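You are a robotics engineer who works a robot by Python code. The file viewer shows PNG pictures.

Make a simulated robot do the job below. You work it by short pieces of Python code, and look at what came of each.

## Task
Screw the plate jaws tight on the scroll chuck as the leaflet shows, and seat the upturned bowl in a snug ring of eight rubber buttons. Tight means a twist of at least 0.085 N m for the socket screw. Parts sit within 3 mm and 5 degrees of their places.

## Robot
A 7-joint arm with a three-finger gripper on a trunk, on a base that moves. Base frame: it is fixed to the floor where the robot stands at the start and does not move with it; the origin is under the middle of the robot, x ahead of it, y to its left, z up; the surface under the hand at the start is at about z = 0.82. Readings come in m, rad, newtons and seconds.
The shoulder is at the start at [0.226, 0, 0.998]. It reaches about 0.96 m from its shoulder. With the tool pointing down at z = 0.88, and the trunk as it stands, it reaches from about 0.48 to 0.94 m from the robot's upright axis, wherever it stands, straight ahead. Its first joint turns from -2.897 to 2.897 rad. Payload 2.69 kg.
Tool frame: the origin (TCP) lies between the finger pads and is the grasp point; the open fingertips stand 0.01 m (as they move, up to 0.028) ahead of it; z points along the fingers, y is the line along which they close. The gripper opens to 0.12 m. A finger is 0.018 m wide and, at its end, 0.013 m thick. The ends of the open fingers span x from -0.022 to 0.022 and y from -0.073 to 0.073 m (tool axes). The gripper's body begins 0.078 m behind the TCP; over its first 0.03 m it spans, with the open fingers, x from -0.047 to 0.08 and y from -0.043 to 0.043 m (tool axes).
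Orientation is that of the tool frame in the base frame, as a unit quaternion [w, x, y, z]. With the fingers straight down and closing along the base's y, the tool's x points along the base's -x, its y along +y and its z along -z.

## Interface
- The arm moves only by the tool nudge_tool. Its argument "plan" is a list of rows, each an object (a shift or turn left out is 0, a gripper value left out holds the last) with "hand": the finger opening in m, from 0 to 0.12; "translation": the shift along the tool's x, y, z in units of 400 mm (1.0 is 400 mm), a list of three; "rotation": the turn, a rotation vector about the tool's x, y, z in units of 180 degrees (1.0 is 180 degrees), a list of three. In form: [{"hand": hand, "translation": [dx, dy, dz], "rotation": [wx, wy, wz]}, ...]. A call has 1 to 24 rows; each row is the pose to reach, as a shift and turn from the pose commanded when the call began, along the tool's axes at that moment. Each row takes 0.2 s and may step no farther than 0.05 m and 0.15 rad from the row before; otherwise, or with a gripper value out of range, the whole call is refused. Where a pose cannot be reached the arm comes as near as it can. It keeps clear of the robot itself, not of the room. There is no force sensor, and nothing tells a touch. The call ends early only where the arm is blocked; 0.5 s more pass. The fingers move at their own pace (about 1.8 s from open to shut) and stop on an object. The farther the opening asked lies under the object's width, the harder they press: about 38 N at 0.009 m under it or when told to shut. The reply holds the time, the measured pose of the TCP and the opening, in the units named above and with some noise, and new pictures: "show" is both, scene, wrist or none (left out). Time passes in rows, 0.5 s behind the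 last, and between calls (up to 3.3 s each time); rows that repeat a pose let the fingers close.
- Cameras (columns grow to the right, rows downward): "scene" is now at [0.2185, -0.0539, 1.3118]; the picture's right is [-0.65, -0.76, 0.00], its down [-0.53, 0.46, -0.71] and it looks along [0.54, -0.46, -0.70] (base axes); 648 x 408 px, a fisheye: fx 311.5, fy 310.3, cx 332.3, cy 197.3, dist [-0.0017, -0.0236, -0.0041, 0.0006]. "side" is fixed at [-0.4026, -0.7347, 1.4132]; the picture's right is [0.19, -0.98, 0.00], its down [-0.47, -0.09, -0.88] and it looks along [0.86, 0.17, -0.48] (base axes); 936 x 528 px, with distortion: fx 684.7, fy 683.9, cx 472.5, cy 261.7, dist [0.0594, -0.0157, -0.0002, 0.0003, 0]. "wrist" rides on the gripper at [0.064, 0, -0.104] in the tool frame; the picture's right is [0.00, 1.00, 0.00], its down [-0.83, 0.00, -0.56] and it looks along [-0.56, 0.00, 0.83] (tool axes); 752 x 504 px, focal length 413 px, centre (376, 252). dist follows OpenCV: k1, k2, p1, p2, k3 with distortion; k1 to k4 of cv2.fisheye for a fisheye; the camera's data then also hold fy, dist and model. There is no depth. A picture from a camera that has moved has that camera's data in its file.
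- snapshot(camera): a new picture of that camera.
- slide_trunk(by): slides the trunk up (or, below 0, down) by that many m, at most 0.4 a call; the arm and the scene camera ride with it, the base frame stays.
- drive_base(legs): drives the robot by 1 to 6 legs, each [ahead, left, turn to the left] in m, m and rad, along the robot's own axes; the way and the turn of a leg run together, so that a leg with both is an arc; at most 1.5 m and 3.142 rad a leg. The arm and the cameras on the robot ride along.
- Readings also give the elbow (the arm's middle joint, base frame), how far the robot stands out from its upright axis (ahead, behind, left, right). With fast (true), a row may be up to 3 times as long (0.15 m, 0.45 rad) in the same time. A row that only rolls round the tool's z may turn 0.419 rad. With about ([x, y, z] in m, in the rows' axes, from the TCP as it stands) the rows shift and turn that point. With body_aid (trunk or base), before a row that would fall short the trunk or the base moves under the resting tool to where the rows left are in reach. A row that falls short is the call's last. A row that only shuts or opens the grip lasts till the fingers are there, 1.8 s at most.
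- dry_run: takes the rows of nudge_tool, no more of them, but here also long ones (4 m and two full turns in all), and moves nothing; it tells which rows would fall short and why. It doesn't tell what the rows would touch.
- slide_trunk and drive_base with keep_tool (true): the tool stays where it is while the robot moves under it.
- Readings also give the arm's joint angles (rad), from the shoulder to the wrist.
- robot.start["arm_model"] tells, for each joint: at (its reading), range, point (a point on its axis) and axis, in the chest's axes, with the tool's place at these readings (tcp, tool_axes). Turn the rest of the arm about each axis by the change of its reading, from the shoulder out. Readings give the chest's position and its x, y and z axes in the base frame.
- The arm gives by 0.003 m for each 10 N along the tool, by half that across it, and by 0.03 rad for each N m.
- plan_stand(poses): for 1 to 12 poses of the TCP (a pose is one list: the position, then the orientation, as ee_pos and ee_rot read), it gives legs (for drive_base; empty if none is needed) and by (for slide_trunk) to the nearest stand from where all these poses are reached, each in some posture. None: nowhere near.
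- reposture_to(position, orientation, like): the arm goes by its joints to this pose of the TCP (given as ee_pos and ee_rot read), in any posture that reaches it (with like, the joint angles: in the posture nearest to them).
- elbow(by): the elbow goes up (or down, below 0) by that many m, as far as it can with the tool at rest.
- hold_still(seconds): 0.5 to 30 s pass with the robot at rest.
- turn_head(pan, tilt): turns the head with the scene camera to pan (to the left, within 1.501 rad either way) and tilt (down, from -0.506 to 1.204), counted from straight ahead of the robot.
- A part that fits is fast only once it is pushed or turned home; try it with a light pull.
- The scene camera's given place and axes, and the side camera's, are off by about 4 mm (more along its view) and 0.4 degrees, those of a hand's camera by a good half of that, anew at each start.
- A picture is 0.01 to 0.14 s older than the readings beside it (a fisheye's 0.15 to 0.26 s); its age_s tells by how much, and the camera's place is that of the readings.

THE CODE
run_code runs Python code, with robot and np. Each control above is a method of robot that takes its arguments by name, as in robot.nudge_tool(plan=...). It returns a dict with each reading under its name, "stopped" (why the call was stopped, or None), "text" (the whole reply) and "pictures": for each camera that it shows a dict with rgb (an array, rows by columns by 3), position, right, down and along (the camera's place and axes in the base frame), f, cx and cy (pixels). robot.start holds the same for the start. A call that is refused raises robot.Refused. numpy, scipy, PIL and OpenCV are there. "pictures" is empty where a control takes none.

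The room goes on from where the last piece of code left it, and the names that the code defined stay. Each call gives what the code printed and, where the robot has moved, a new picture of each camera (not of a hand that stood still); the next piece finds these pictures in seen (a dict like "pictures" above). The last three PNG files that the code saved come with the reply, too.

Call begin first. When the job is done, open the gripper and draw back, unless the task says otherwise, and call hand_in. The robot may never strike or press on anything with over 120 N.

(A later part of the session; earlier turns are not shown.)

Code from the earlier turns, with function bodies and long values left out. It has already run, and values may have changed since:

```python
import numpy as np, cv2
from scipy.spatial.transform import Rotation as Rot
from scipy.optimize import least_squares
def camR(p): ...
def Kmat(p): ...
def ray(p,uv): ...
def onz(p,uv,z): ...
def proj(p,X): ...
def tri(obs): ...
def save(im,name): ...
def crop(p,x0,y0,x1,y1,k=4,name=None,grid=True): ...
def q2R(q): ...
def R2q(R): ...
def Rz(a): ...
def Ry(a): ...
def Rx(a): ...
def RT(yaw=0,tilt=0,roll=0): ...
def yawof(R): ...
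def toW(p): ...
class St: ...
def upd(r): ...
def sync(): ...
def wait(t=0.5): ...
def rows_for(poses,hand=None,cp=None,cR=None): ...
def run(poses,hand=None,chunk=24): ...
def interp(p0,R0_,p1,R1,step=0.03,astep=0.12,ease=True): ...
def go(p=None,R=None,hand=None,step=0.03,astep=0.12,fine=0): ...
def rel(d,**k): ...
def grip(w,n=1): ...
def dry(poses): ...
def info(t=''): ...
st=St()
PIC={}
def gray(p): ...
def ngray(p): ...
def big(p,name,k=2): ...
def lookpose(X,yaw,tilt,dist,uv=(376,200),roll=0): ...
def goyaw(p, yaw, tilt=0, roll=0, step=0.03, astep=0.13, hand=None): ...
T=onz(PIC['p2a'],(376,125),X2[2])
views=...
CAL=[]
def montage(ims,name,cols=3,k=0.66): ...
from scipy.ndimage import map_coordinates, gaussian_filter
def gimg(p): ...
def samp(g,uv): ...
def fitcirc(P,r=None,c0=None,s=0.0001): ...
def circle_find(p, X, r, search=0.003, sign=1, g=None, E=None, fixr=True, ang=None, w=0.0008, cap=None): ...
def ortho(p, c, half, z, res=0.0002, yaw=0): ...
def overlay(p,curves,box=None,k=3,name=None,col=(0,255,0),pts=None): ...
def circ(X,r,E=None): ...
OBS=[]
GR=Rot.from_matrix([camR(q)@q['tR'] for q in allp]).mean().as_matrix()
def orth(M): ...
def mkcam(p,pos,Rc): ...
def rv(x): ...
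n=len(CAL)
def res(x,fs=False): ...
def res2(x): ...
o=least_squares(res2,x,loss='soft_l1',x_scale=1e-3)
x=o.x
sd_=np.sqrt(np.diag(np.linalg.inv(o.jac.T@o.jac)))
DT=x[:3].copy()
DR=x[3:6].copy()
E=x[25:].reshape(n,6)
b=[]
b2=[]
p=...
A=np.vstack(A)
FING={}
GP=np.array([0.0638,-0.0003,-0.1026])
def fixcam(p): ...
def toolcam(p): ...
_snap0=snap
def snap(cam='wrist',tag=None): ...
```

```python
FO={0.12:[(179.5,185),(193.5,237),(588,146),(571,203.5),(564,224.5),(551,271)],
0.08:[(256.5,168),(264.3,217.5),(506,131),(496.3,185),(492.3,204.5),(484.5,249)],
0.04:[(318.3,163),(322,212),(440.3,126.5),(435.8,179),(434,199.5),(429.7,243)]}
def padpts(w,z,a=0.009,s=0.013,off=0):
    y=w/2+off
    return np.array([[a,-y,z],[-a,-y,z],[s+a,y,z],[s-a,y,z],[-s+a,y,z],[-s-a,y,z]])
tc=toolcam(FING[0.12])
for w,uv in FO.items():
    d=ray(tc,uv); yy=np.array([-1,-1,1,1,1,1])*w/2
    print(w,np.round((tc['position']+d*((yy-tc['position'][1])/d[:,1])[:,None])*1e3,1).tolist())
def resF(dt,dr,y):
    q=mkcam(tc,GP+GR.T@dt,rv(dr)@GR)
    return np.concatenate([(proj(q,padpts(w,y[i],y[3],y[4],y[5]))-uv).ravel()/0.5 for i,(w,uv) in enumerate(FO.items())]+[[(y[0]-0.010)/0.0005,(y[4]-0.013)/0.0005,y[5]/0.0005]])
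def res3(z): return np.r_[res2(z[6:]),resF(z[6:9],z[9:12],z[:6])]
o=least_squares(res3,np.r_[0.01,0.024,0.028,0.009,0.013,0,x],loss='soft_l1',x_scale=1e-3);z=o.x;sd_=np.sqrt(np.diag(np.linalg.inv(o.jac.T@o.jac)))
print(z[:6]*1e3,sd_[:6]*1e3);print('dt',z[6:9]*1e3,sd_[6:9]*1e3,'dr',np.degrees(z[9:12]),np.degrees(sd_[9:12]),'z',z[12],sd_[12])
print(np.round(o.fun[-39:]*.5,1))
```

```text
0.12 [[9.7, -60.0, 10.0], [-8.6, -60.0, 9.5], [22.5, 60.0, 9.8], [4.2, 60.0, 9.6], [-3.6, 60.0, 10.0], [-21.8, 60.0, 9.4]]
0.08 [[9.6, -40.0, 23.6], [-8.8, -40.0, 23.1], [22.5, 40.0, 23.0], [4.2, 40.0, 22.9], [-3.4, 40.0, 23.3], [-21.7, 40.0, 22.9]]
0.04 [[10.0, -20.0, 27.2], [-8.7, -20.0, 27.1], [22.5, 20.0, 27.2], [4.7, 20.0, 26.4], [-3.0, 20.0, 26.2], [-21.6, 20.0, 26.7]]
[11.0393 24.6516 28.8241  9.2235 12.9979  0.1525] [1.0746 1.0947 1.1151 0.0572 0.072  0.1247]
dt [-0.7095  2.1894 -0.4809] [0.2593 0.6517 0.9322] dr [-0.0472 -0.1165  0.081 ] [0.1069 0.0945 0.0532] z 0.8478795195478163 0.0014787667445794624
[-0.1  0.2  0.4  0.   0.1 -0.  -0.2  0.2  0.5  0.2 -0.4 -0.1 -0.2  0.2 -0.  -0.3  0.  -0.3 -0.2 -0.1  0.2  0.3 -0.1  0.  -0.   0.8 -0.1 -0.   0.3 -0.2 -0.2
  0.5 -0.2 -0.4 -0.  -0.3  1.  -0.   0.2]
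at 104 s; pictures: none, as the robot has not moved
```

```python
c_,s_=np.cos(np.radians(22.5)),np.sin(np.radians(22.5))
PH=np.array([[26,0,0],[48,0,0],[74,0,0]]+[[R*c_,-R*s_,0] for R in (66,84,102)]+[[R*c_,R*s_,0] for R in (66,84,102)])*1e-3
def res4(z,useF=True):
    y=z[:6];dt=z[6:9];dr=z[9:12];L=PH@Rz(z[15]).T*(1+z[16])+z[12:15];out=[]
    for i,p in enumerate(CAL):
        e=z[17+6*i:23+6*i]; Rc=p['gR']@rv(e[3:]).T
        q=mkcam(p,p['gpos']+e[:3]+Rc.T@dt,rv(dr)@Rc)
        out+=[(proj(q,L)-OBS[i]).ravel()/(0.3 if i in (5,6,7,8,9) else 0.15),e[:3]/0.0005,e[3:]/0.0006]
    out+=[dt/0.0022,dr/np.radians(0.22),[z[16]/SC]]
    out.append(resF(dt,dr,y)*(1 if useF else 1e-3))
    return np.concatenate(out)
for SC,useF in ((1,False),(1e-5,False),(1,True),(1e-5,True)):
    z0=np.r_[0.01,0.024,0.028,0.009,0.013,0,DT,DR,0.484,0.2206,0.843,0,0,np.zeros(72)]
    o=least_squares(res4,z0,x_scale=1e-3,args=(useF,));z=o.x;sd_=np.sqrt(np.diag(np.linalg.inv(o.jac.T@o.jac)))
    print(SC,useF,'cost',o.cost,z[:6]*1e3);print('  dt',z[6:9]*1e3,sd_[6:9]*1e3,'dr',np.degrees(z[9:12]),np.degrees(sd_[9:12]),'pl',z[12:17],sd_[12:17])
print(np.round(z[17:].reshape(12,6)*1e3,2))
```

```text
1 False cost 83.00744900754385 [ 9.9823 23.6561 27.9179  9.273  13.0636  0.3056]
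  dt [-0.8193  2.3351 -1.8481] [0.3347 0.4893 1.0467] dr [ 0.1377 -0.1611  0.0076] [0.0728 0.0958 0.1664] pl [ 0.4842  0.2209  0.8433 -0.3341 -0.002 ] [0.0004 0.0003 0.001  0.1826 0.005 ]
1e-05 False cost 83.0866941520662 [10.0253 23.7947 28.1025  9.2987 13.0998  0.4119]
  dt [-0.8195  2.3074 -2.1175] [0.3352 0.4846 0.7984] dr [ 0.1385 -0.1623  0.0106] [0.0727 0.0957 0.1662] pl [ 0.4841  0.2209  0.8431 -0.3309 -0.    ] [0.0002 0.0003 0.0009 0.1824 0.    ]
1 True cost 88.8239016257752 [ 9.9986 23.5202 27.694   9.2287 13.0062  0.1202]
  dt [-0.9112  2.416  -1.3241] [0.1673 0.2969 0.4555] dr [ 0.1096 -0.1908  0.0741] [0.0696 0.0597 0.0471] pl [ 0.4844  0.2208  0.8433 -0.2614 -0.0046] [0.0002 0.0002 0.0007 0.0538 0.0026]
1e-05 True cost 90.412786573698 [10.0733 23.7074 27.9392  9.2531 13.0399  0.2293]
  dt [-0.9148  2.4623 -1.5603] [0.1677 0.2962 0.4365] dr [ 0.0697 -0.1907  0.068 ] [0.0659 0.0596 0.047 ] pl [ 0.4841  0.2208  0.8426 -0.2674 -0.    ] [0.0002 0.0002 0.0005 0.0536 0.    ]
[[-1.02 -0.05  0.09  0.1   0.21 -0.22]
 [ 0.29  0.16 -0.69  0.03 -0.11 -0.51]
 [ 0.02  0.05  0.61 -0.06 -0.13  0.16]
 [ 0.33 -0.25  0.15  0.01 -0.2   0.05]
 [-0.3   0.23 -0.19 -0.13  0.06 -0.34]
 [ 0.05  0.06  0.17  0.12  0.13  0.53]
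 [ 0.39 -0.49 -0.54 -0.18 -0.08  0.02]
 [ 0.41  0.04 -0.65  0.01 -0.19  0.  ]
 [-0.01 -0.19  0.59 -0.03  0.21  0.18]
 [-0.08 -0.55  0.29 -0.15  0.17  0.19]
 [ 0.46  0.36  0.41  0.1  -0.2   0.  ]
 [-0.55  0.63 -0.26  0.25  0.2  -0.03]]
at 104 s; pictures: none, as the robot has not moved
```

```python
DT=z[6:9].copy();DR=z[9:12].copy()
for q in PIC.values():
    if q['cam']=='wrist': fixcam(q)
cc,LL,_=fitcirc(np.array([[.06,z[0]],[.04,z[1]],[.02,z[2]]]),c0=np.array([0.02,-0.03]),s=1);print(cc,LL)
def ztip(w): return cc[1]+np.sqrt(LL**2-(w/2-cc[0])**2)
print([(w,round(ztip(w)*1e3,1)) for w in (0,.01,.012,.016,.02,.03,.05,.1,.105,.11,.115)])
PL2=z[12:16].copy()
def resync(p=None):
    p=snap() if p is None else p
    st.cp=p['TP'].copy(); st.cR=p['TR'].copy(); return p
# take out the steady offset between my bookkeeping and the real pose
d=[(f['position'],) for f in []]
p=snap(); print(p['TP']-st.cp,np.degrees(Rot.from_matrix(p['TR']@st.cR.T).as_rotvec())); resync(p)
goyaw([0.60,0.10,1.02],240,0,hand=0.12)
TC=np.array([0.622,-0.07,0.897]); CH=[]
for i,v in enumerate([(225,0,.2,(376,190)),(180,-15,.19,(376,230)),(135,0,.2,(376,190)),(90,10,.2,(376,200)),(45,0,.2,(376,190)),(0,-20,.19,(376,230)),(-45,0,.2,(376,190)),(0,20,.21,(376,200))]):
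    pp,R=lookpose(TC,*v); goyaw(pp,v[0],v[1]); wait(0.5); p=snap(tag='ch%d'%i); CH.append(p)
    print(pp,np.round((p['TP']-st.cp)*1e3,2),np.round(np.degrees(Rot.from_matrix(p['TR']@st.cR.T).as_rotvec()),2),st.q)
montage([ortho(p,TC,0.09,0.897,0.0005) for p in CH],'a.png',4,1)
big(CH[-1],'b.png')
```

```text
[ 0.0183 -0.0297] 0.05763804613359301
[(0, np.float64(25.0)), (0.01, np.float64(26.4)), (0.012, np.float64(26.6)), (0.016, np.float64(27.0)), (0.02, np.float64(27.4)), (0.03, np.float64(27.9)), (0.05, np.float64(27.6)), (0.1, np.float64(18.4)), (0.105, np.float64(16.7)), (0.11, np.float64(14.7)), (0.115, np.float64(12.5))]
[-0.0007 -0.0006  0.0007] [ 0.4192  0.3475 -0.2672]
[ 0.6369 -0.0552  0.9753] [ 1.37 -1.82  0.3 ] [-0.13 -0.29  0.26] [-0.923  1.977  1.26   1.925  1.082  1.693 -1.88 ]
[ 0.6379 -0.07    0.9641] [ 3.18 -0.22  1.75] [-0.27 -0.27  0.44] [-0.949  1.885  1.169  2.133  1.342  1.639 -1.257]
[ 0.6368 -0.0849  0.9753] [ 2.72 -1.67  1.16] [-0.22 -0.12  0.47] [-0.803  1.854  1.194  1.911  1.168  1.81  -0.428]
[ 0.622  -0.1081  0.9677] [ 3.39 -0.9   0.59] [-0.07 -0.18  0.1 ] [-0.679  1.941  1.281  1.915  1.173  1.868  0.267]
[ 0.6071 -0.0848  0.9753] [ 1.08 -0.36  0.47] [-0.11 -0.16  0.3 ] [-0.84   1.852  1.157  2.004  1.133  1.805  1.082]
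[ 0.612  -0.07    0.9652] [ 3.65 -0.36 -0.03] [-0.42 -0.25  0.29] [-0.78   1.866  1.319  1.768  0.909  1.902  2.007]
[ 0.6072 -0.0551  0.9753] [2.85 0.42 1.38] [-0.3  -0.27  0.6 ] [-0.908  1.815  1.129  2.019  1.147  1.84   2.7  ]
[ 0.565  -0.07    0.9668] [ 3.66 -1.64 -1.93] [-0.05 -0.23  0.44] [-1.07   1.93   1.04   2.386  1.293  1.588  1.721]
at 126 s; pictures: scene, wrist, side, a.png, b.png
```

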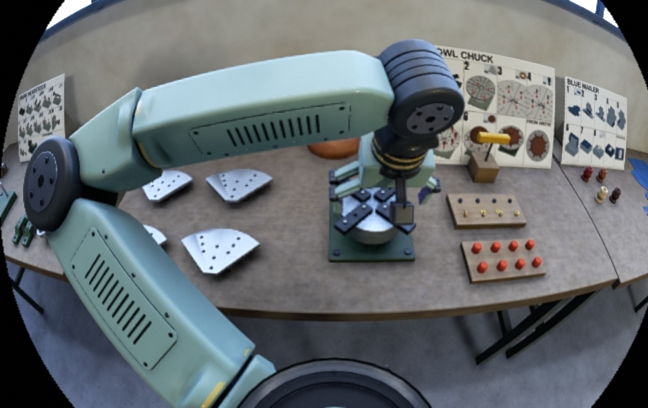

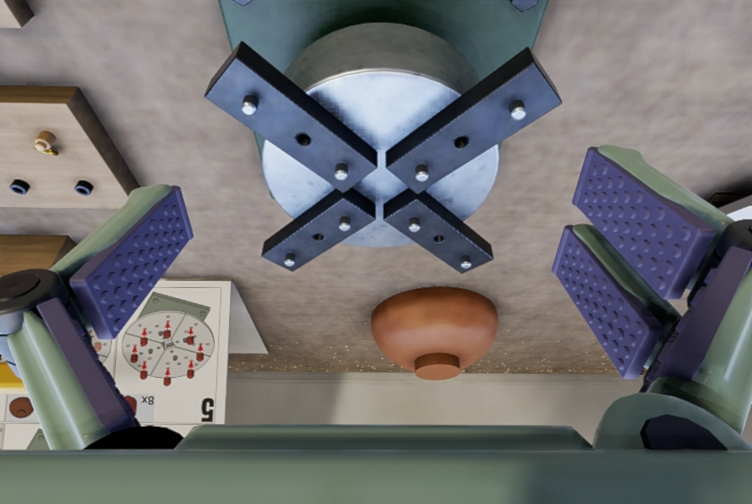

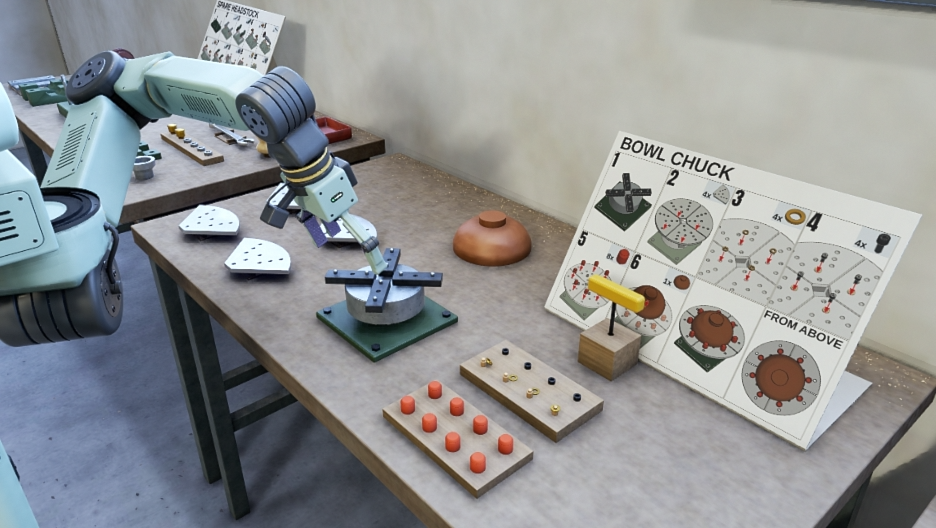

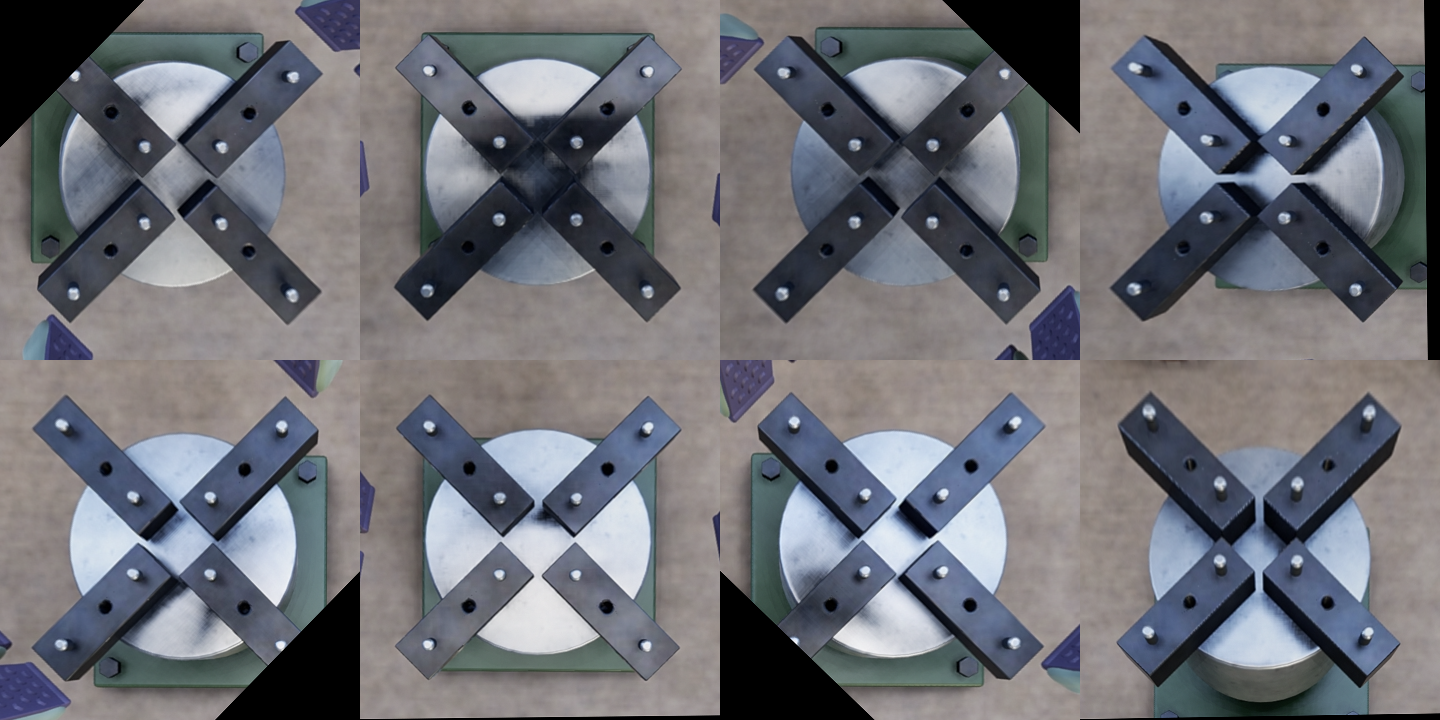

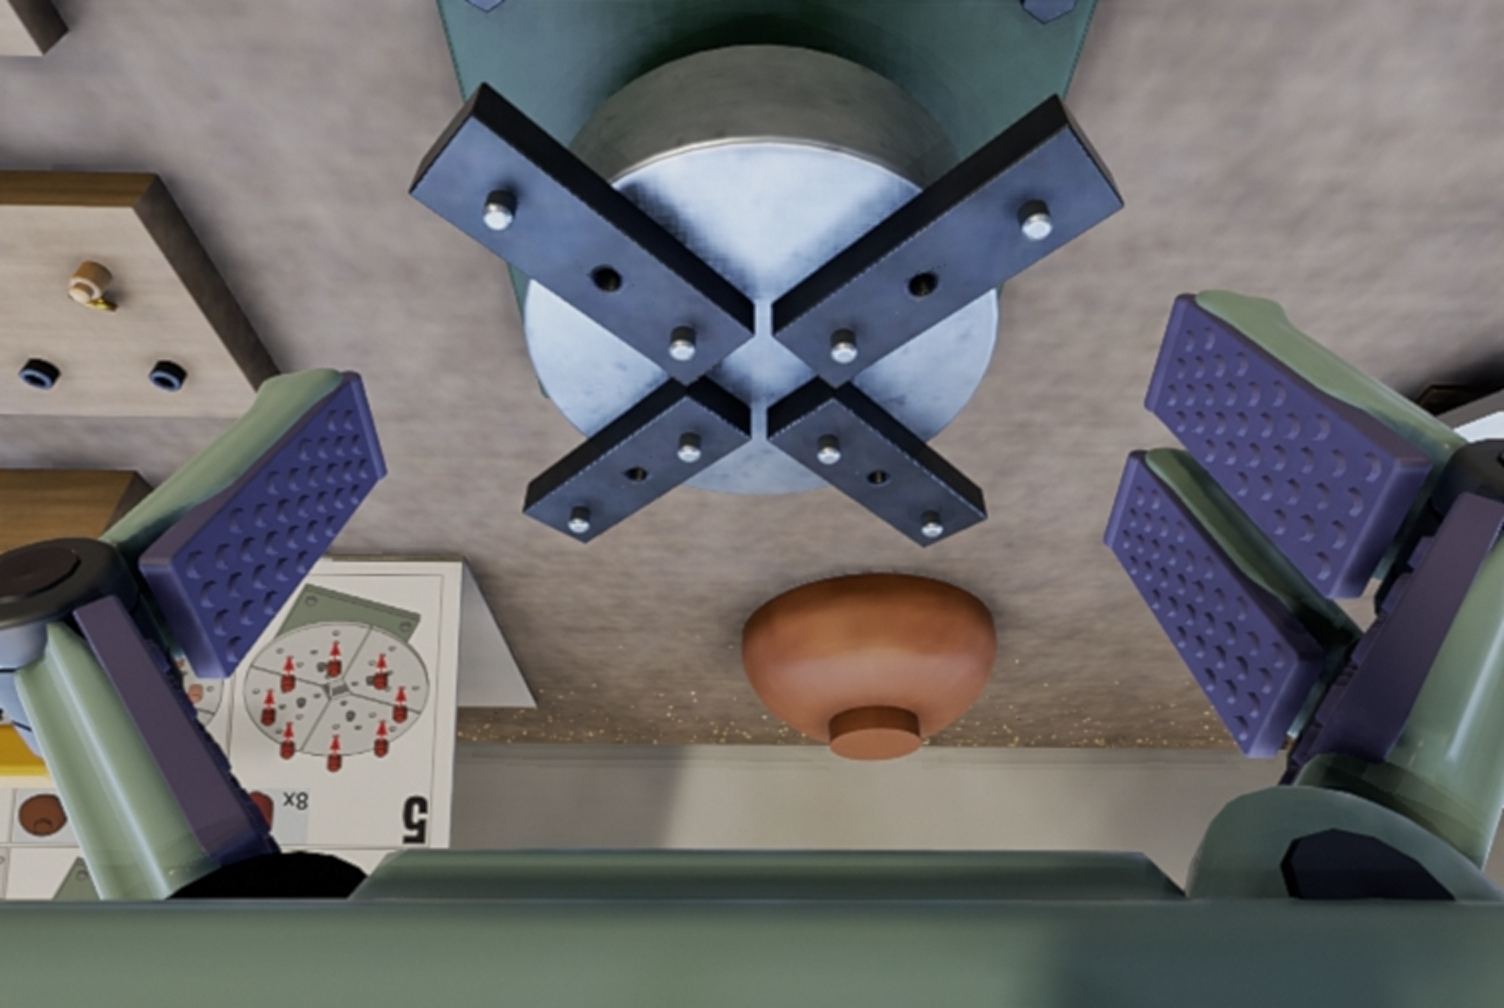

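```python
def adjust(dp,drv=np.zeros(3)):
    st.cp=st.cp+dp; st.cR=rv(drv)@st.cR
dp=np.mean([p['TP']-p['cp'] for p in CH],0); dr_=np.mean([Rot.from_matrix(p['TR']@p['cR'].T).as_rotvec() for p in CH],0)
adjust(dp,dr_)
def jawpt(C,k,r,t=0,h=0): # C=(x,y,z,angle); jaw k at 45+90k
    return np.array(C[:3])+Rz(C[3]+45+90*k)@np.array([r,t,h])
C0=np.array([0.6225,-0.069,0.900,0])
OB=[]
for p in CH:
    o=[]
    for k in range(4):
        c,r,e,sc=circle_find(p,jawpt(C0,k,0.048),0.003,search=0.004,fixr=False); o.append(proj(p,c)); print('%.2f'%(r*1e3),end=' ')
    OB.append(np.array(o));print()
def pert(p,e):
    Rc=orth(camR(p)); return mkcam(p,p['position']+e[:3],Rc@rv(e[3:]).T)
def resC(z):
    out=[]
    for i,p in enumerate(CH):
        e=z[5+6*i:11+6*i]
        out+=[(proj(pert(p,e),[jawpt(z[:4],k,z[4]) for k in range(4)])-OB[i]).ravel()/0.4,e[:3]/0.0005,e[3:]/0.0006]
    return np.concatenate(out)
o=least_squares(resC,np.r_[C0,0.048,np.zeros(48)],x_scale=1e-3);print(o.x[:5],o.cost);print(np.round(o.x[5:].reshape(8,6)*1e3,2))
C=o.x[:4].copy(); EC=o.x[5:].reshape(8,6)
def jawcurves(C,ri=0.014,ro=0.088,hw=0.0115,ph=0.005):
    cs=[]
    for k in range(4):
        cs.append([jawpt(C,k,*a) for a in ((ri,-hw),(ro,-hw),(ro,hw),(ri,hw),(ri,-hw))])
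        cs.append(circ(jawpt(C,k,0.048),0.003))
        for r in (0.026,0.074): cs+= [circ(jawpt(C,k,r),0.003),circ(jawpt(C,k,r,0,ph),0.002)]
    return cs
overlay(pert(CH[7],EC[7]),jawcurves(C),(190,20,580,290),4,'a.png')
overlay(pert(CH[5],EC[5]),jawcurves(C),(190,60,580,400),3.5,'b.png')
```

```text
2.95 3.12 3.09 3.06 
3.41 2.99 3.08 3.39 
3.13 2.97 3.01 3.36 
3.25 3.09 2.98 3.13 
3.10 3.32 3.14 3.13 
3.08 3.42 3.40 3.23 
3.25 3.26 3.40 3.25 
2.83 3.09 3.30 2.88 
[ 0.6229 -0.0693  0.8999 -0.2883  0.0482] 28.282317014832156
[[ 1.09  0.13  0.48 -0.02 -0.21  0.22]
 [-1.14 -0.28 -0.66 -0.07  0.2  -0.08]
 [-0.42  0.67 -0.91  0.04 -0.04  0.02]
 [ 0.08 -0.13 -0.31 -0.09 -0.02  0.  ]
 [ 0.91 -0.74  0.17 -0.17 -0.25 -0.21]
 [ 0.01 -0.19  0.57 -0.06 -0.02  0.15]
 [-0.31  0.24 -0.11  0.15  0.08 -0.16]
 [-0.21  0.29  0.77  0.09 -0.25  0.03]]
at 126 s; pictures: a.png, b.png
```

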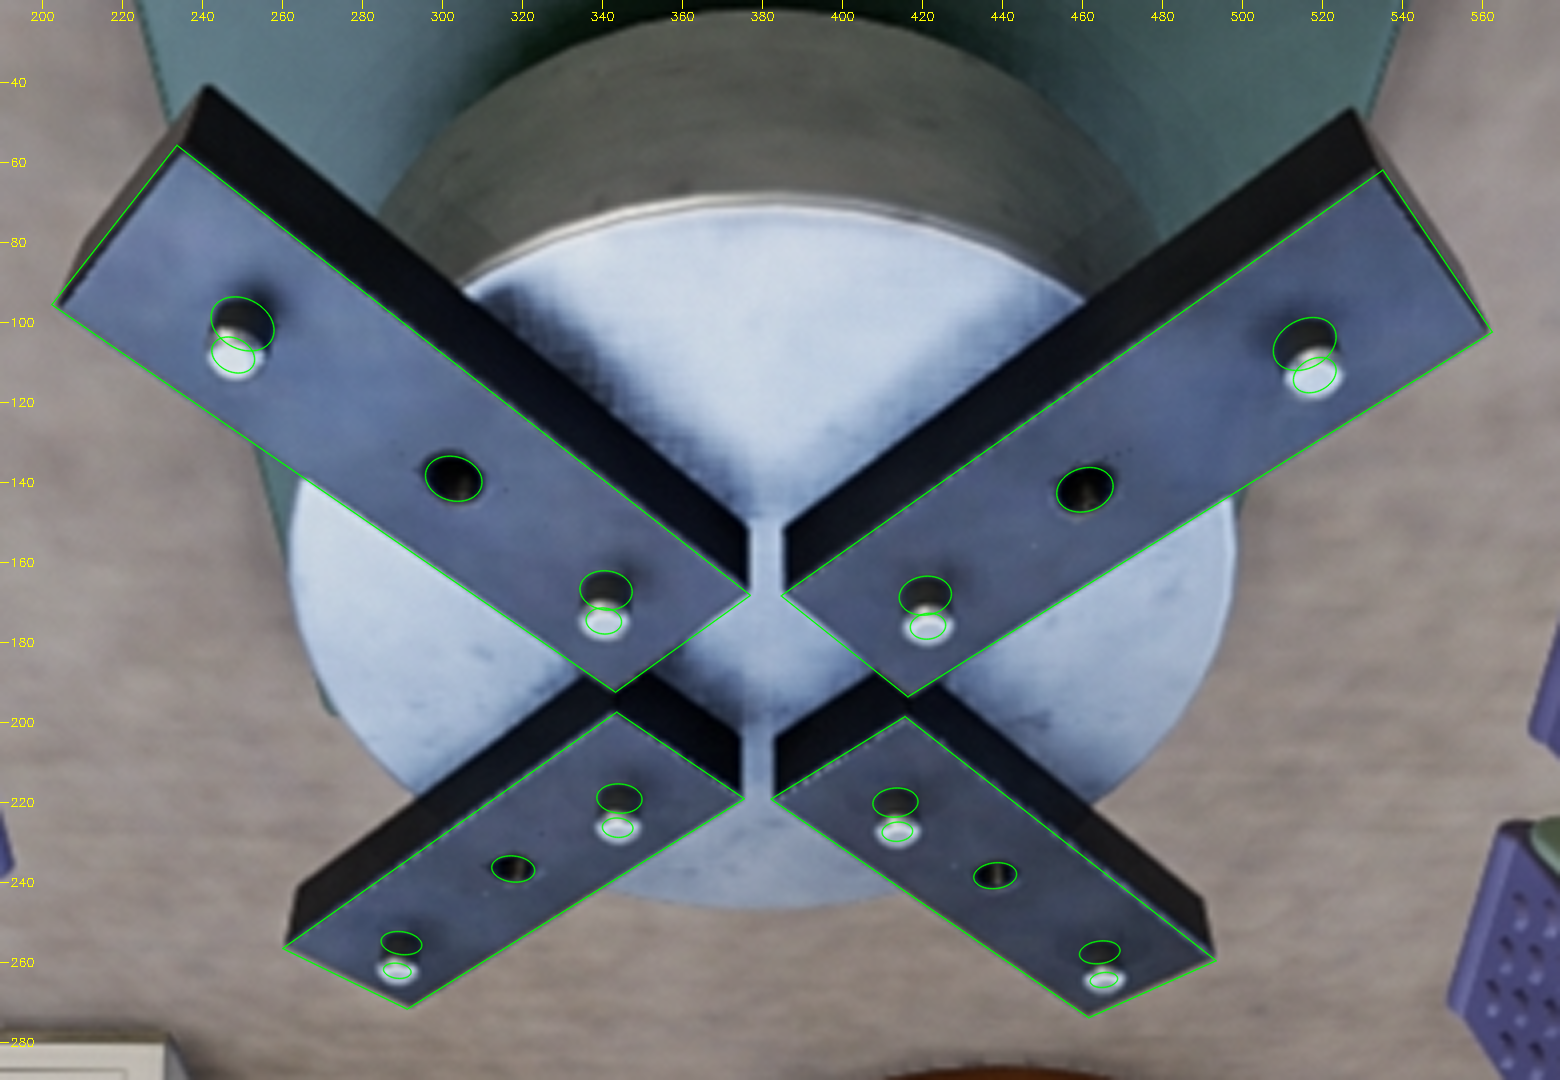

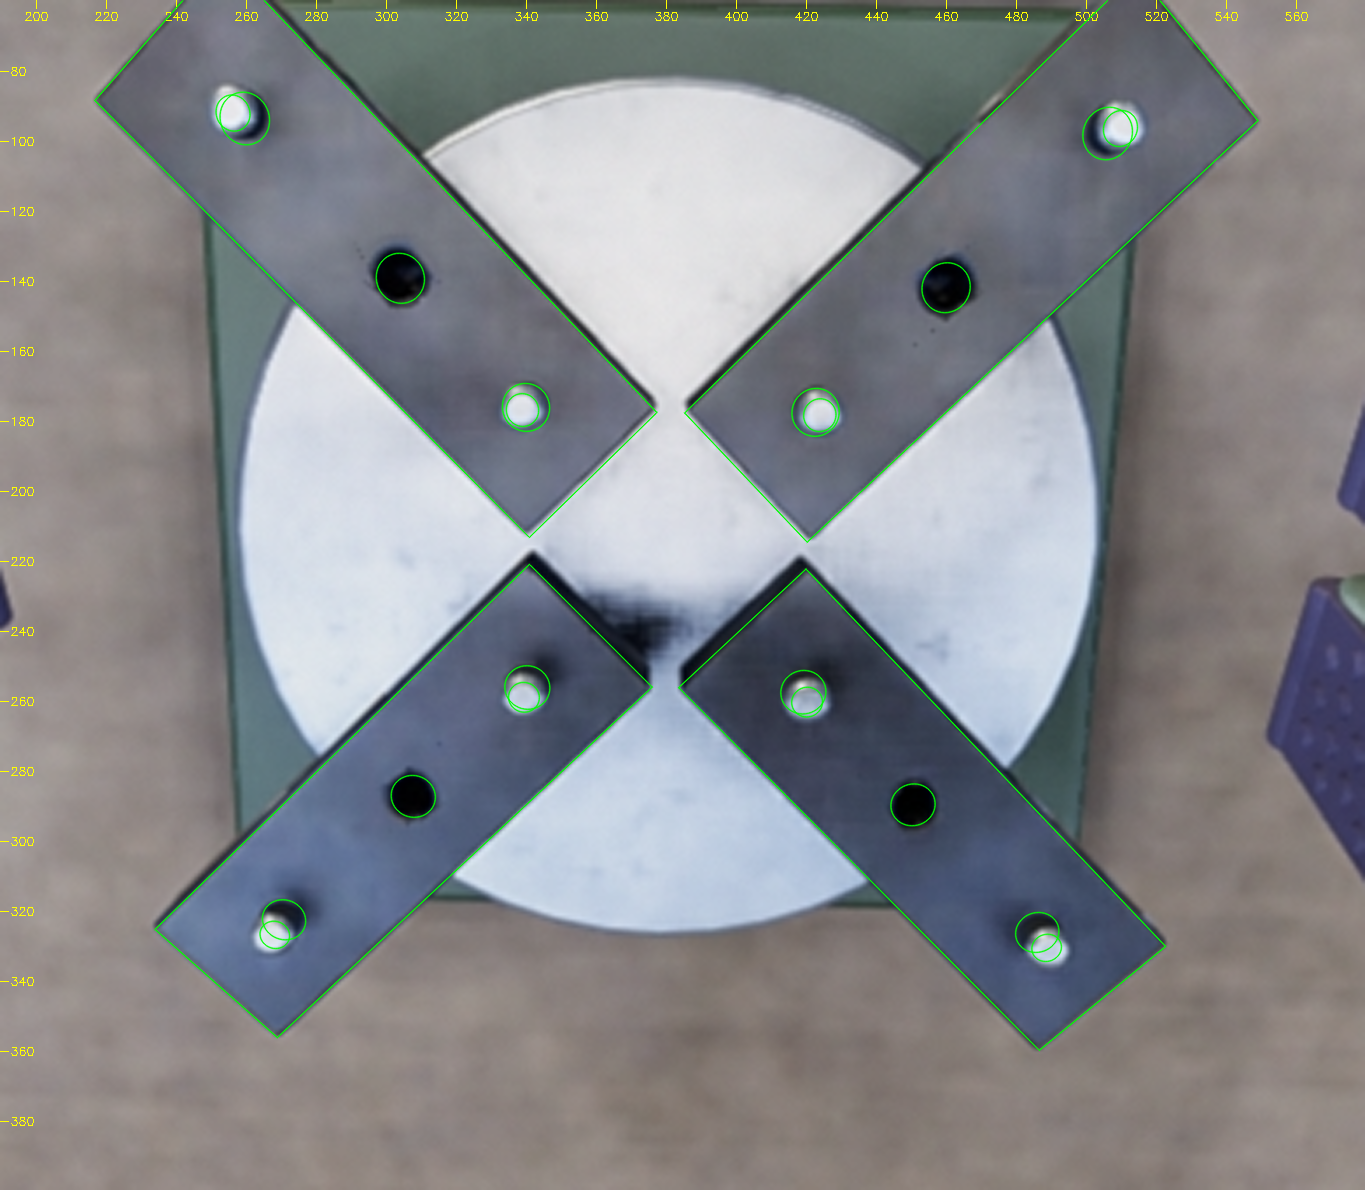

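```python
def plate_outline(ri=0.0155,R=0.117,g=0.001):
    # g: half gap
    t=ri-g*np.sqrt(2); a=np.pi/4-np.arcsin(g/R)
    aa=np.linspace(-a,a,13)
    return np.array([[ri,t,0],[ri,-t,0]]+[[R*np.cos(b),R*np.sin(b),0] for b in aa]+[[ri,t,0]])
def fit_plate(p,P0,fixz=True):
    for it in range(2):
        L=PH@Rz(P0[3]).T+P0[:3]; ob=[];idx=[]
        for j,h in enumerate(L):
            uv=proj(p,h)
            if not(15<uv[0]<737 and 12<uv[1]<415): continue
            c,r,e,sc=circle_find(p,h,0.0036,search=0.006 if it==0 else 0.0015,fixr=False)
            if c is not None and sc>4 and 0.003<r<0.0042: ob.append(proj(p,c));idx.append(j)
        ob=np.array(ob)
        f=lambda y:np.r_[(proj(p,PH[idx]@Rz(y[3]).T+y[:3])-ob).ravel()/0.25,(y[2]-P0[2])/(0.0002 if fixz else 0.01)]
        o=least_squares(f,P0,loss='soft_l1',x_scale=[1e-3]*3+[1]); P0=o.x
    return P0,len(idx),np.std(o.fun)*.25
p=PIC['p4a']; P4,n_,e=fit_plate(p,np.array([0.662,0.2205,0.8426,-0.27]),False);print(P4,n_,e)
def toP(P,L): return np.array(L)@Rz(P[3]).T+P[:3]
O=plate_outline()
overlay(p,[toP(P4,O),toP(P4,O-[0,0,0.008])],(250,100,510,245),6,'a.png')
p=CAL[1]; P2,n_,e=fit_plate(p,PL2,False);print(P2,n_,e)
overlay(p,[toP(P2,O)],(200,130,560,360),4,'b.png')
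```

```text
[ 0.6637  0.2195  0.8418 -0.3328] 9 0.07073825328249823
[ 0.4837  0.2206  0.8433 -0.1908] 9 0.10770603404806904
at 126 s; pictures: a.png, b.png
```

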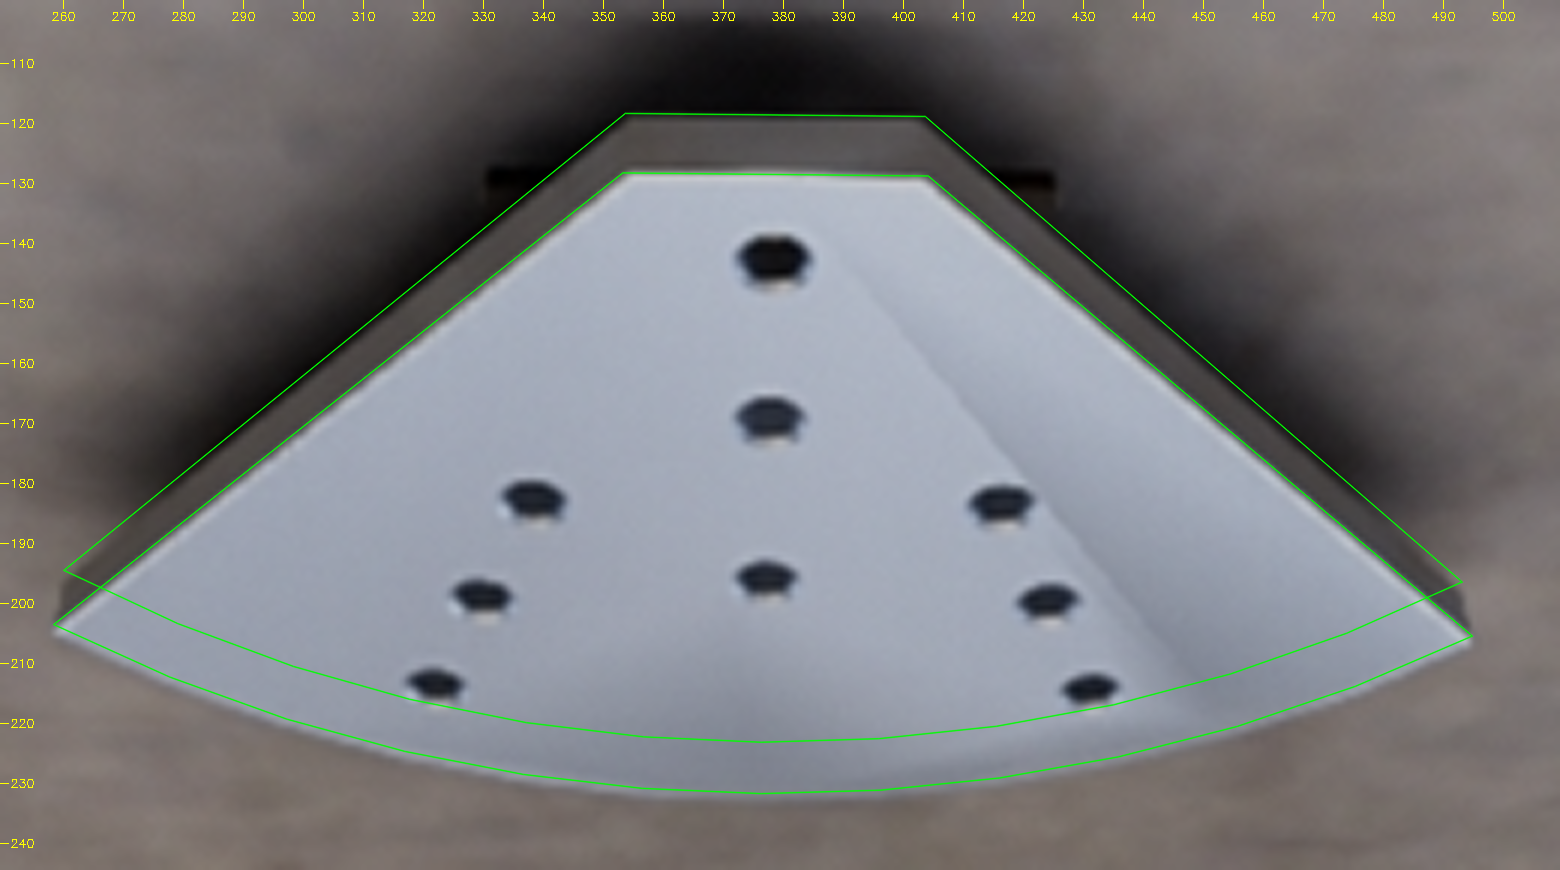

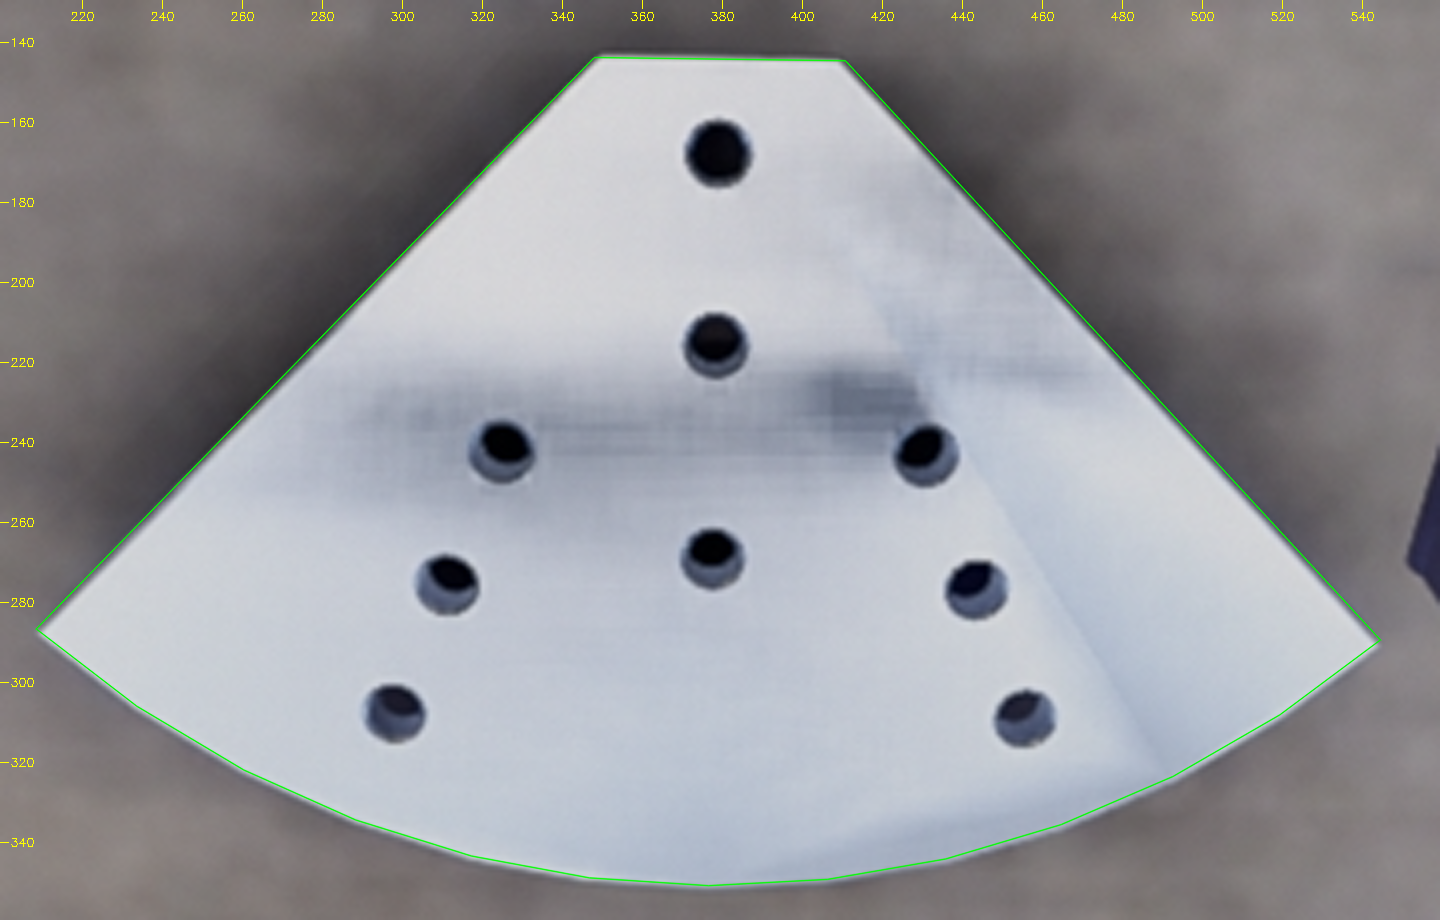

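```python
def correct(p,Pd,Rd=None,step=0.01,extra=np.zeros(3)):
    # move by the difference between the wanted tool pose and the tool pose of picture p
    d=np.array(Pd)-p['TP']; dR=np.eye(3) if Rd is None else Rd@p['TR'].T
    go(st.cp+d+extra,dR@st.cR,step=step); return np.round(d*1e3,2),np.round(np.degrees(Rot.from_matrix(dR).as_rotvec()),2)
def plate_grasp_pose(P,h=0.0): return toP(P,[0.0664,0,0.0118+h]),RT(P[3]-90)
goyaw([0.56,0.0,1.02],30,0)
goyaw([0.55,0.22,1.0],270,0)
pp,R=plate_grasp_pose(PL2,0.035); go(pp,R); wait()
p=snap(); P,n_,e=fit_plate(p,PL2,False); print(P,n_,e)
print(correct(p,*plate_grasp_pose(P,0.012)));wait()
p=snap(); P,n_,e=fit_plate(p,P,False); print(P,n_,e,plate_grasp_pose(P)[0]-p['TP']); info()
```

```text
[ 0.4863  0.2218  0.8423 -0.3396] 9 0.38072882896663907
(array([ -1.48,  -0.28, -22.21]), array([-0.03, -0.12,  0.14]))
[ 0.4835  0.2231  0.8421 -0.5245] 9 0.4979704272275212 [ 0.0013  0.0006 -0.0124]
 p [0.5514 0.2229 0.8676] err(mm) [2.46 2.62 0.46] yaw -90.52 z [-0.0036  0.0018 -1.    ] rerr [ 0.13  0.33 -0.39] w 0.1199 q [-1.698  1.817  1.407  2.147  1.276  1.573 -2.023]
at 139 s; pictures: scene, wrist, side
```

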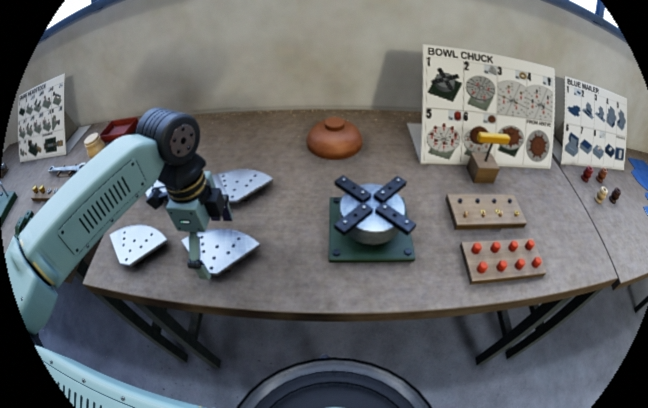

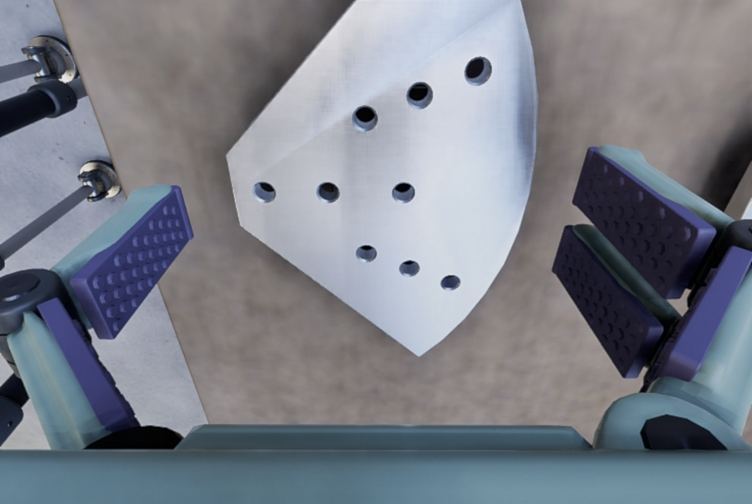

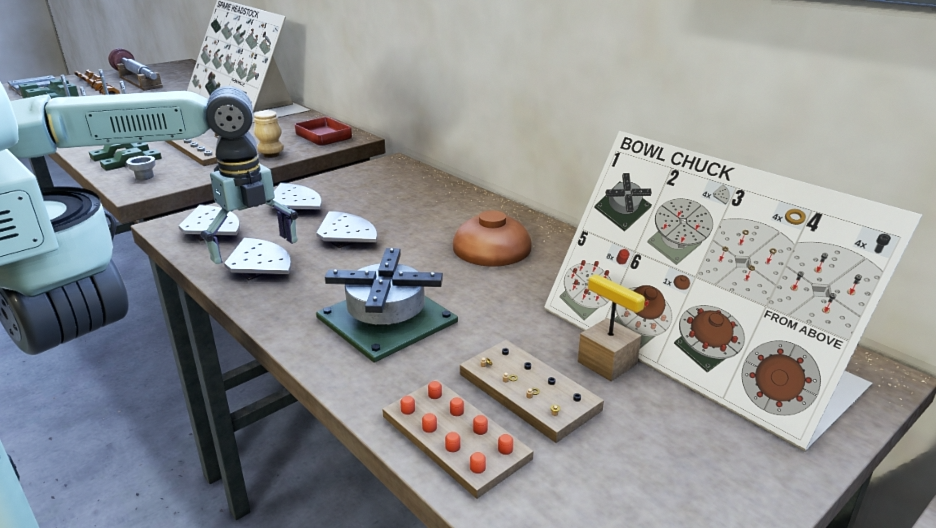

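```python
lib4 = r'''
def poly_samples(P,ds=0.002,margin=0.001):
    X=[];T=[]
    for a,b in zip(P[:-1],P[1:]):
        a=np.array(a);b=np.array(b);L=np.linalg.norm(b-a);n=max(1,int((L-2*margin)/ds))
        for t in (margin+(np.arange(n)+.5)*(L-2*margin)/n)/L: X.append(a+(b-a)*t);T.append((b-a)/L)
    return np.array(X),np.array(T)
def circ_samples(c,r,n=16,a0=0,a1=360):
    a=np.radians(a0+(np.arange(n)+.5)/n*(a1-a0))
    return np.array(c)+r*np.c_[np.cos(a),np.sin(a),0*a],np.c_[-np.sin(a),np.cos(a),0*a]
def cat(L): return np.vstack([l[0] for l in L]),np.vstack([l[1] for l in L])
def edge_search(p,uv,nrm,rng,sig=None):
    im=p['rgb'].astype(np.float32); s=np.arange(-rng-2,rng+2.01,0.25); tg=np.c_[-nrm[:,1],nrm[:,0]]
    V=0
    for o in (-1,0,1):
        Q=(uv[:,None,:]+s[None,:,None]*nrm[:,None,:]+o*tg[:,None,:]).astype(np.float32)
        V=V+cv2.remap(im,Q[...,0],Q[...,1],cv2.INTER_CUBIC,borderMode=cv2.BORDER_REPLICATE)/3
    G=np.linalg.norm(gaussian_filter(V,(0,2,0),order=(0,1,0),mode='nearest'),axis=2)*4/np.sqrt(3)
    pk=np.zeros_like(G,bool); pk[:,1:-1]=(G[:,1:-1]>=G[:,:-2])&(G[:,1:-1]>G[:,2:]); pk&=(abs(s)<=rng)[None]
    sig=rng*0.7 if sig is None else sig
    Sc=np.where(pk,np.sqrt(G)*np.exp(-s**2/2/sig**2)[None],0); k=np.clip(Sc.argmax(1),1,len(s)-2); i=np.arange(len(uv))
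    a,b,c=G[i,k-1],G[i,k],G[i,k+1]; d=np.clip(0.5*(a-c)/np.minimum(a-2*b+c,-1e-6),-1,1)
    return s[k]+0.25*d,np.where(Sc.max(1)>0,b,0)
def edge_fit(p,fun,x0,prior,rngs=(6,3,2,1.5),mask=None,gmin=4,xp=None):
    # fun(x) -> (camera, X, T) in the world; prior: sigmas of x about xp
    x=np.array(x0,float); xp=x.copy() if xp is None else np.array(xp,float); prior=np.array(prior,float)
    for rng in rngs:
        q,X,T=fun(x); uv=proj(q,X); t=proj(q,X+T*1e-4)-uv; t/=np.linalg.norm(t,axis=1,keepdims=True); nrm=np.c_[-t[:,1],t[:,0]]
        ok=(uv[:,0]>5)&(uv[:,0]<p['rgb'].shape[1]-6)&(uv[:,1]>5)&(uv[:,1]<(420 if p['cam']=='wrist' else p['rgb'].shape[0]-6))&((X-q['position'])@q['along']>0.03)
        if mask is not None:
            ii=np.clip(np.round(uv).astype(int),0,[mask.shape[1]-1,mask.shape[0]-1]); ok&=~mask[ii[:,1],ii[:,0]]
        idx=np.where(ok)[0]; s,g=edge_search(p,uv[idx],nrm[idx],rng); k=g>gmin; idx=idx[k]
        tgt=uv[idx]+s[k,None]*nrm[idx]; N=nrm[idx]; w=np.minimum(g[k]/12,1); fs=max(0.35,rng/5)
        for it in range(4):
            def r_(y):
                q,X,T=fun(xp+y*prior); return ((proj(q,X[idx])-tgt)*N).sum(1)
            y=(x-xp)/prior; r=r_(y); J=np.stack([(r_(y+1e-3*e)-r)/1e-3 for e in np.eye(len(x))],1)
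            W=w/(1+(r/fs)**2)/0.6**2; Hs=J.T@(J*W[:,None])+np.eye(len(x))
            y=y-np.linalg.solve(Hs,J.T@(W*r)+y); x=xp+y*prior
    r=r_(y)
    return x,dict(n=len(idx),nok=int(ok.sum()),inl=int((abs(r)<0.7).sum()),med=float(np.median(abs(r))),sd=np.sqrt(np.diag(np.linalg.inv(Hs)))*prior,tgt=tgt,r=r,idx=idx)
def show_fit(p,I,box=None,k=2,name=None,base=None):
    box=(0,0,p['rgb'].shape[1],p['rgb'].shape[0]) if box is None else box
    c=crop(p,*box,k=k) if base is None else base
    for t,r in zip(I['tgt'],I['r']):
        u=(t-box[:2]+.5)*k-.5; cv2.circle(c,(int(round(u[0])),int(round(u[1]))),1,(0,255,0) if abs(r)<.7 else (255,0,0),-1)
    if name: save(c,name)
    return c
def fs(I): return 'n %d/%d inl %d med %.2f sd %s'%(I['n'],I['nok'],I['inl'],I['med'],np.round(I['sd']*1e3,2))
def finger_mask(p,w=None,pad=3):
    w=p['w'] if w is None else w; tc=toolcam(p); M=np.zeros(p['rgb'].shape[:2],np.uint8); zt=ztip(w)
    def box(x0,x1,pts):
        P=np.array([[x,y,z] for x in (x0,x1) for y,z in pts]); cv2.fillConvexPoly(M,cv2.convexHull(np.round(proj(tc,P)).astype(np.int32)),1)
    for sg,xs in ((-1,[(-.0098,.0098)]),(1,[(.0032,.0228),(-.0228,-.0032)])):
        y=w/2
        for x0,x1 in xs:
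            box(x0,x1,[(sg*y,zt),(sg*(y+.0145),zt),(sg*y,zt-.04),(sg*(y+.017),zt-.04)])
            box(x0-.002,x1+.002,[(sg*(y+.003),zt-.036),(sg*(y+.02),zt-.036),(sg*(y+.02),zt-.055),(sg*(y+.001),zt-.055)])
            box(x0,x1,[(sg*(y-.001),zt-.05),(sg*(y+.02),zt-.05),(sg*.016,-.075),(sg*.042,-.075)])
    M[421:]=1
    return cv2.dilate(M,np.ones((2*pad+1,2*pad+1),np.uint8))>0
'''
open('lib4.py','w').write(lib4); exec(lib4)
# refine the plate outline on all calibration views
def plate_model(ri=0.0153,R=0.1175,g=0.001,rh=0.00375):
    return cat([poly_samples(plate_outline(ri,R,g),0.003,0.0008)]+[circ_samples(h,rh,14) for h in PH])
def fitplate6(p,pos,Rm,mask=None,prior=(3e-3,3e-3,3e-3,.02,.02,.02),rngs=(6,3,2,1.5)):
    c0=np.array([0.066,0,0]); cw=pos+Rm@c0
    def fun(x):
        R=rv(x[3:6])@Rm; return p,cw+x[:3]+(PM[0]-c0)@R.T,PM[1]@R.T
    x,I=edge_fit(p,fun,np.zeros(6),prior,rngs,mask); R=rv(x[3:6])@Rm
    return cw+x[:3]-R@c0,R,I
PM=plate_model()
pos,Rm,I=fitplate6(p,P[:3],Rz(P[3]),finger_mask(p)); print(pos,np.degrees(Rot.from_matrix(Rm).as_rotvec()),fs(I))
c=show_fit(p,I); m=cv2.resize(finger_mask(p).astype(np.uint8),None,fx=2,fy=2,interpolation=0)>0; c[m]=c[m]//2+np.array([60,0,0],np.uint8); save(c,'a.png')
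for q in CAL[:12]:
    a,b,I=fitplate6(q,PL2[:3],Rz(PL2[3]),finger_mask(q)); print(a,np.round(np.degrees(Rot.from_matrix(b).as_rotvec()),2),fs(I))
```

```text
[0.4836 0.2221 0.8409] [-0.0651 -0.2143 -0.1905] n 217/223 inl 161 med 0.32 sd [0.04 0.05 0.1  1.94 2.37 0.95]
[0.4857 0.2208 0.8407] [ 0.08 -0.6  -0.15] n 244/244 inl 231 med 0.21 sd [0.08 0.04 0.2  2.21 3.71 1.18]
[0.4841 0.2205 0.8414] [ 0.29 -0.64 -0.12] n 244/244 inl 223 med 0.24 sd [0.04 0.04 0.18 2.64 4.8  1.12]
[0.4845 0.2206 0.8402] [ 0.25 -0.58 -0.14] n 244/244 inl 232 med 0.20 sd [0.07 0.04 0.2  2.23 3.86 1.16]
[0.484  0.2215 0.8404] [-0.25 -0.78 -0.42] n 237/237 inl 224 med 0.27 sd [0.05 0.06 0.16 2.92 3.99 1.09]
[0.4844 0.2208 0.8414] [-0.23 -0.71 -0.35] n 243/244 inl 213 med 0.25 sd [0.04 0.05 0.14 3.11 3.88 0.89]
[0.4841 0.221  0.842 ] [-0.26 -0.15 -0.3 ] n 234/234 inl 180 med 0.29 sd [0.07 0.07 0.2  3.22 3.48 1.55]
[0.4838 0.2214 0.8433] [-0.61  0.19 -0.07] n 240/244 inl 182 med 0.29 sd [0.05 0.06 0.14 3.52 3.49 1.51]
[0.4837 0.2207 0.8436] [-0.36  0.47 -0.13] n 243/244 inl 182 med 0.36 sd [0.07 0.07 0.15 3.77 3.47 1.85]
[0.4843 0.2209 0.842 ] [-0.67  0.43 -0.04] n 243/244 inl 180 med 0.31 sd [0.05 0.07 0.13 3.76 3.81 1.52]
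[0.4844 0.2211 0.8417] [-0.02 -0.23 -0.13] n 236/236 inl 181 med 0.30 sd [0.05 0.07 0.22 3.66 4.47 1.29]
[0.4837 0.2203 0.8411] [ 0.49 -0.45 -0.28] n 244/244 inl 218 med 0.32 sd [0.05 0.06 0.16 3.58 4.06 1.  ]
[0.4848 0.2202 0.8427] [ 0.68 -0.36 -0.25] n 244/244 inl 233 med 0.25 sd [0.05 0.1  0.32 5.   5.52 1.2 ]
at 139 s; pictures: a.png
```

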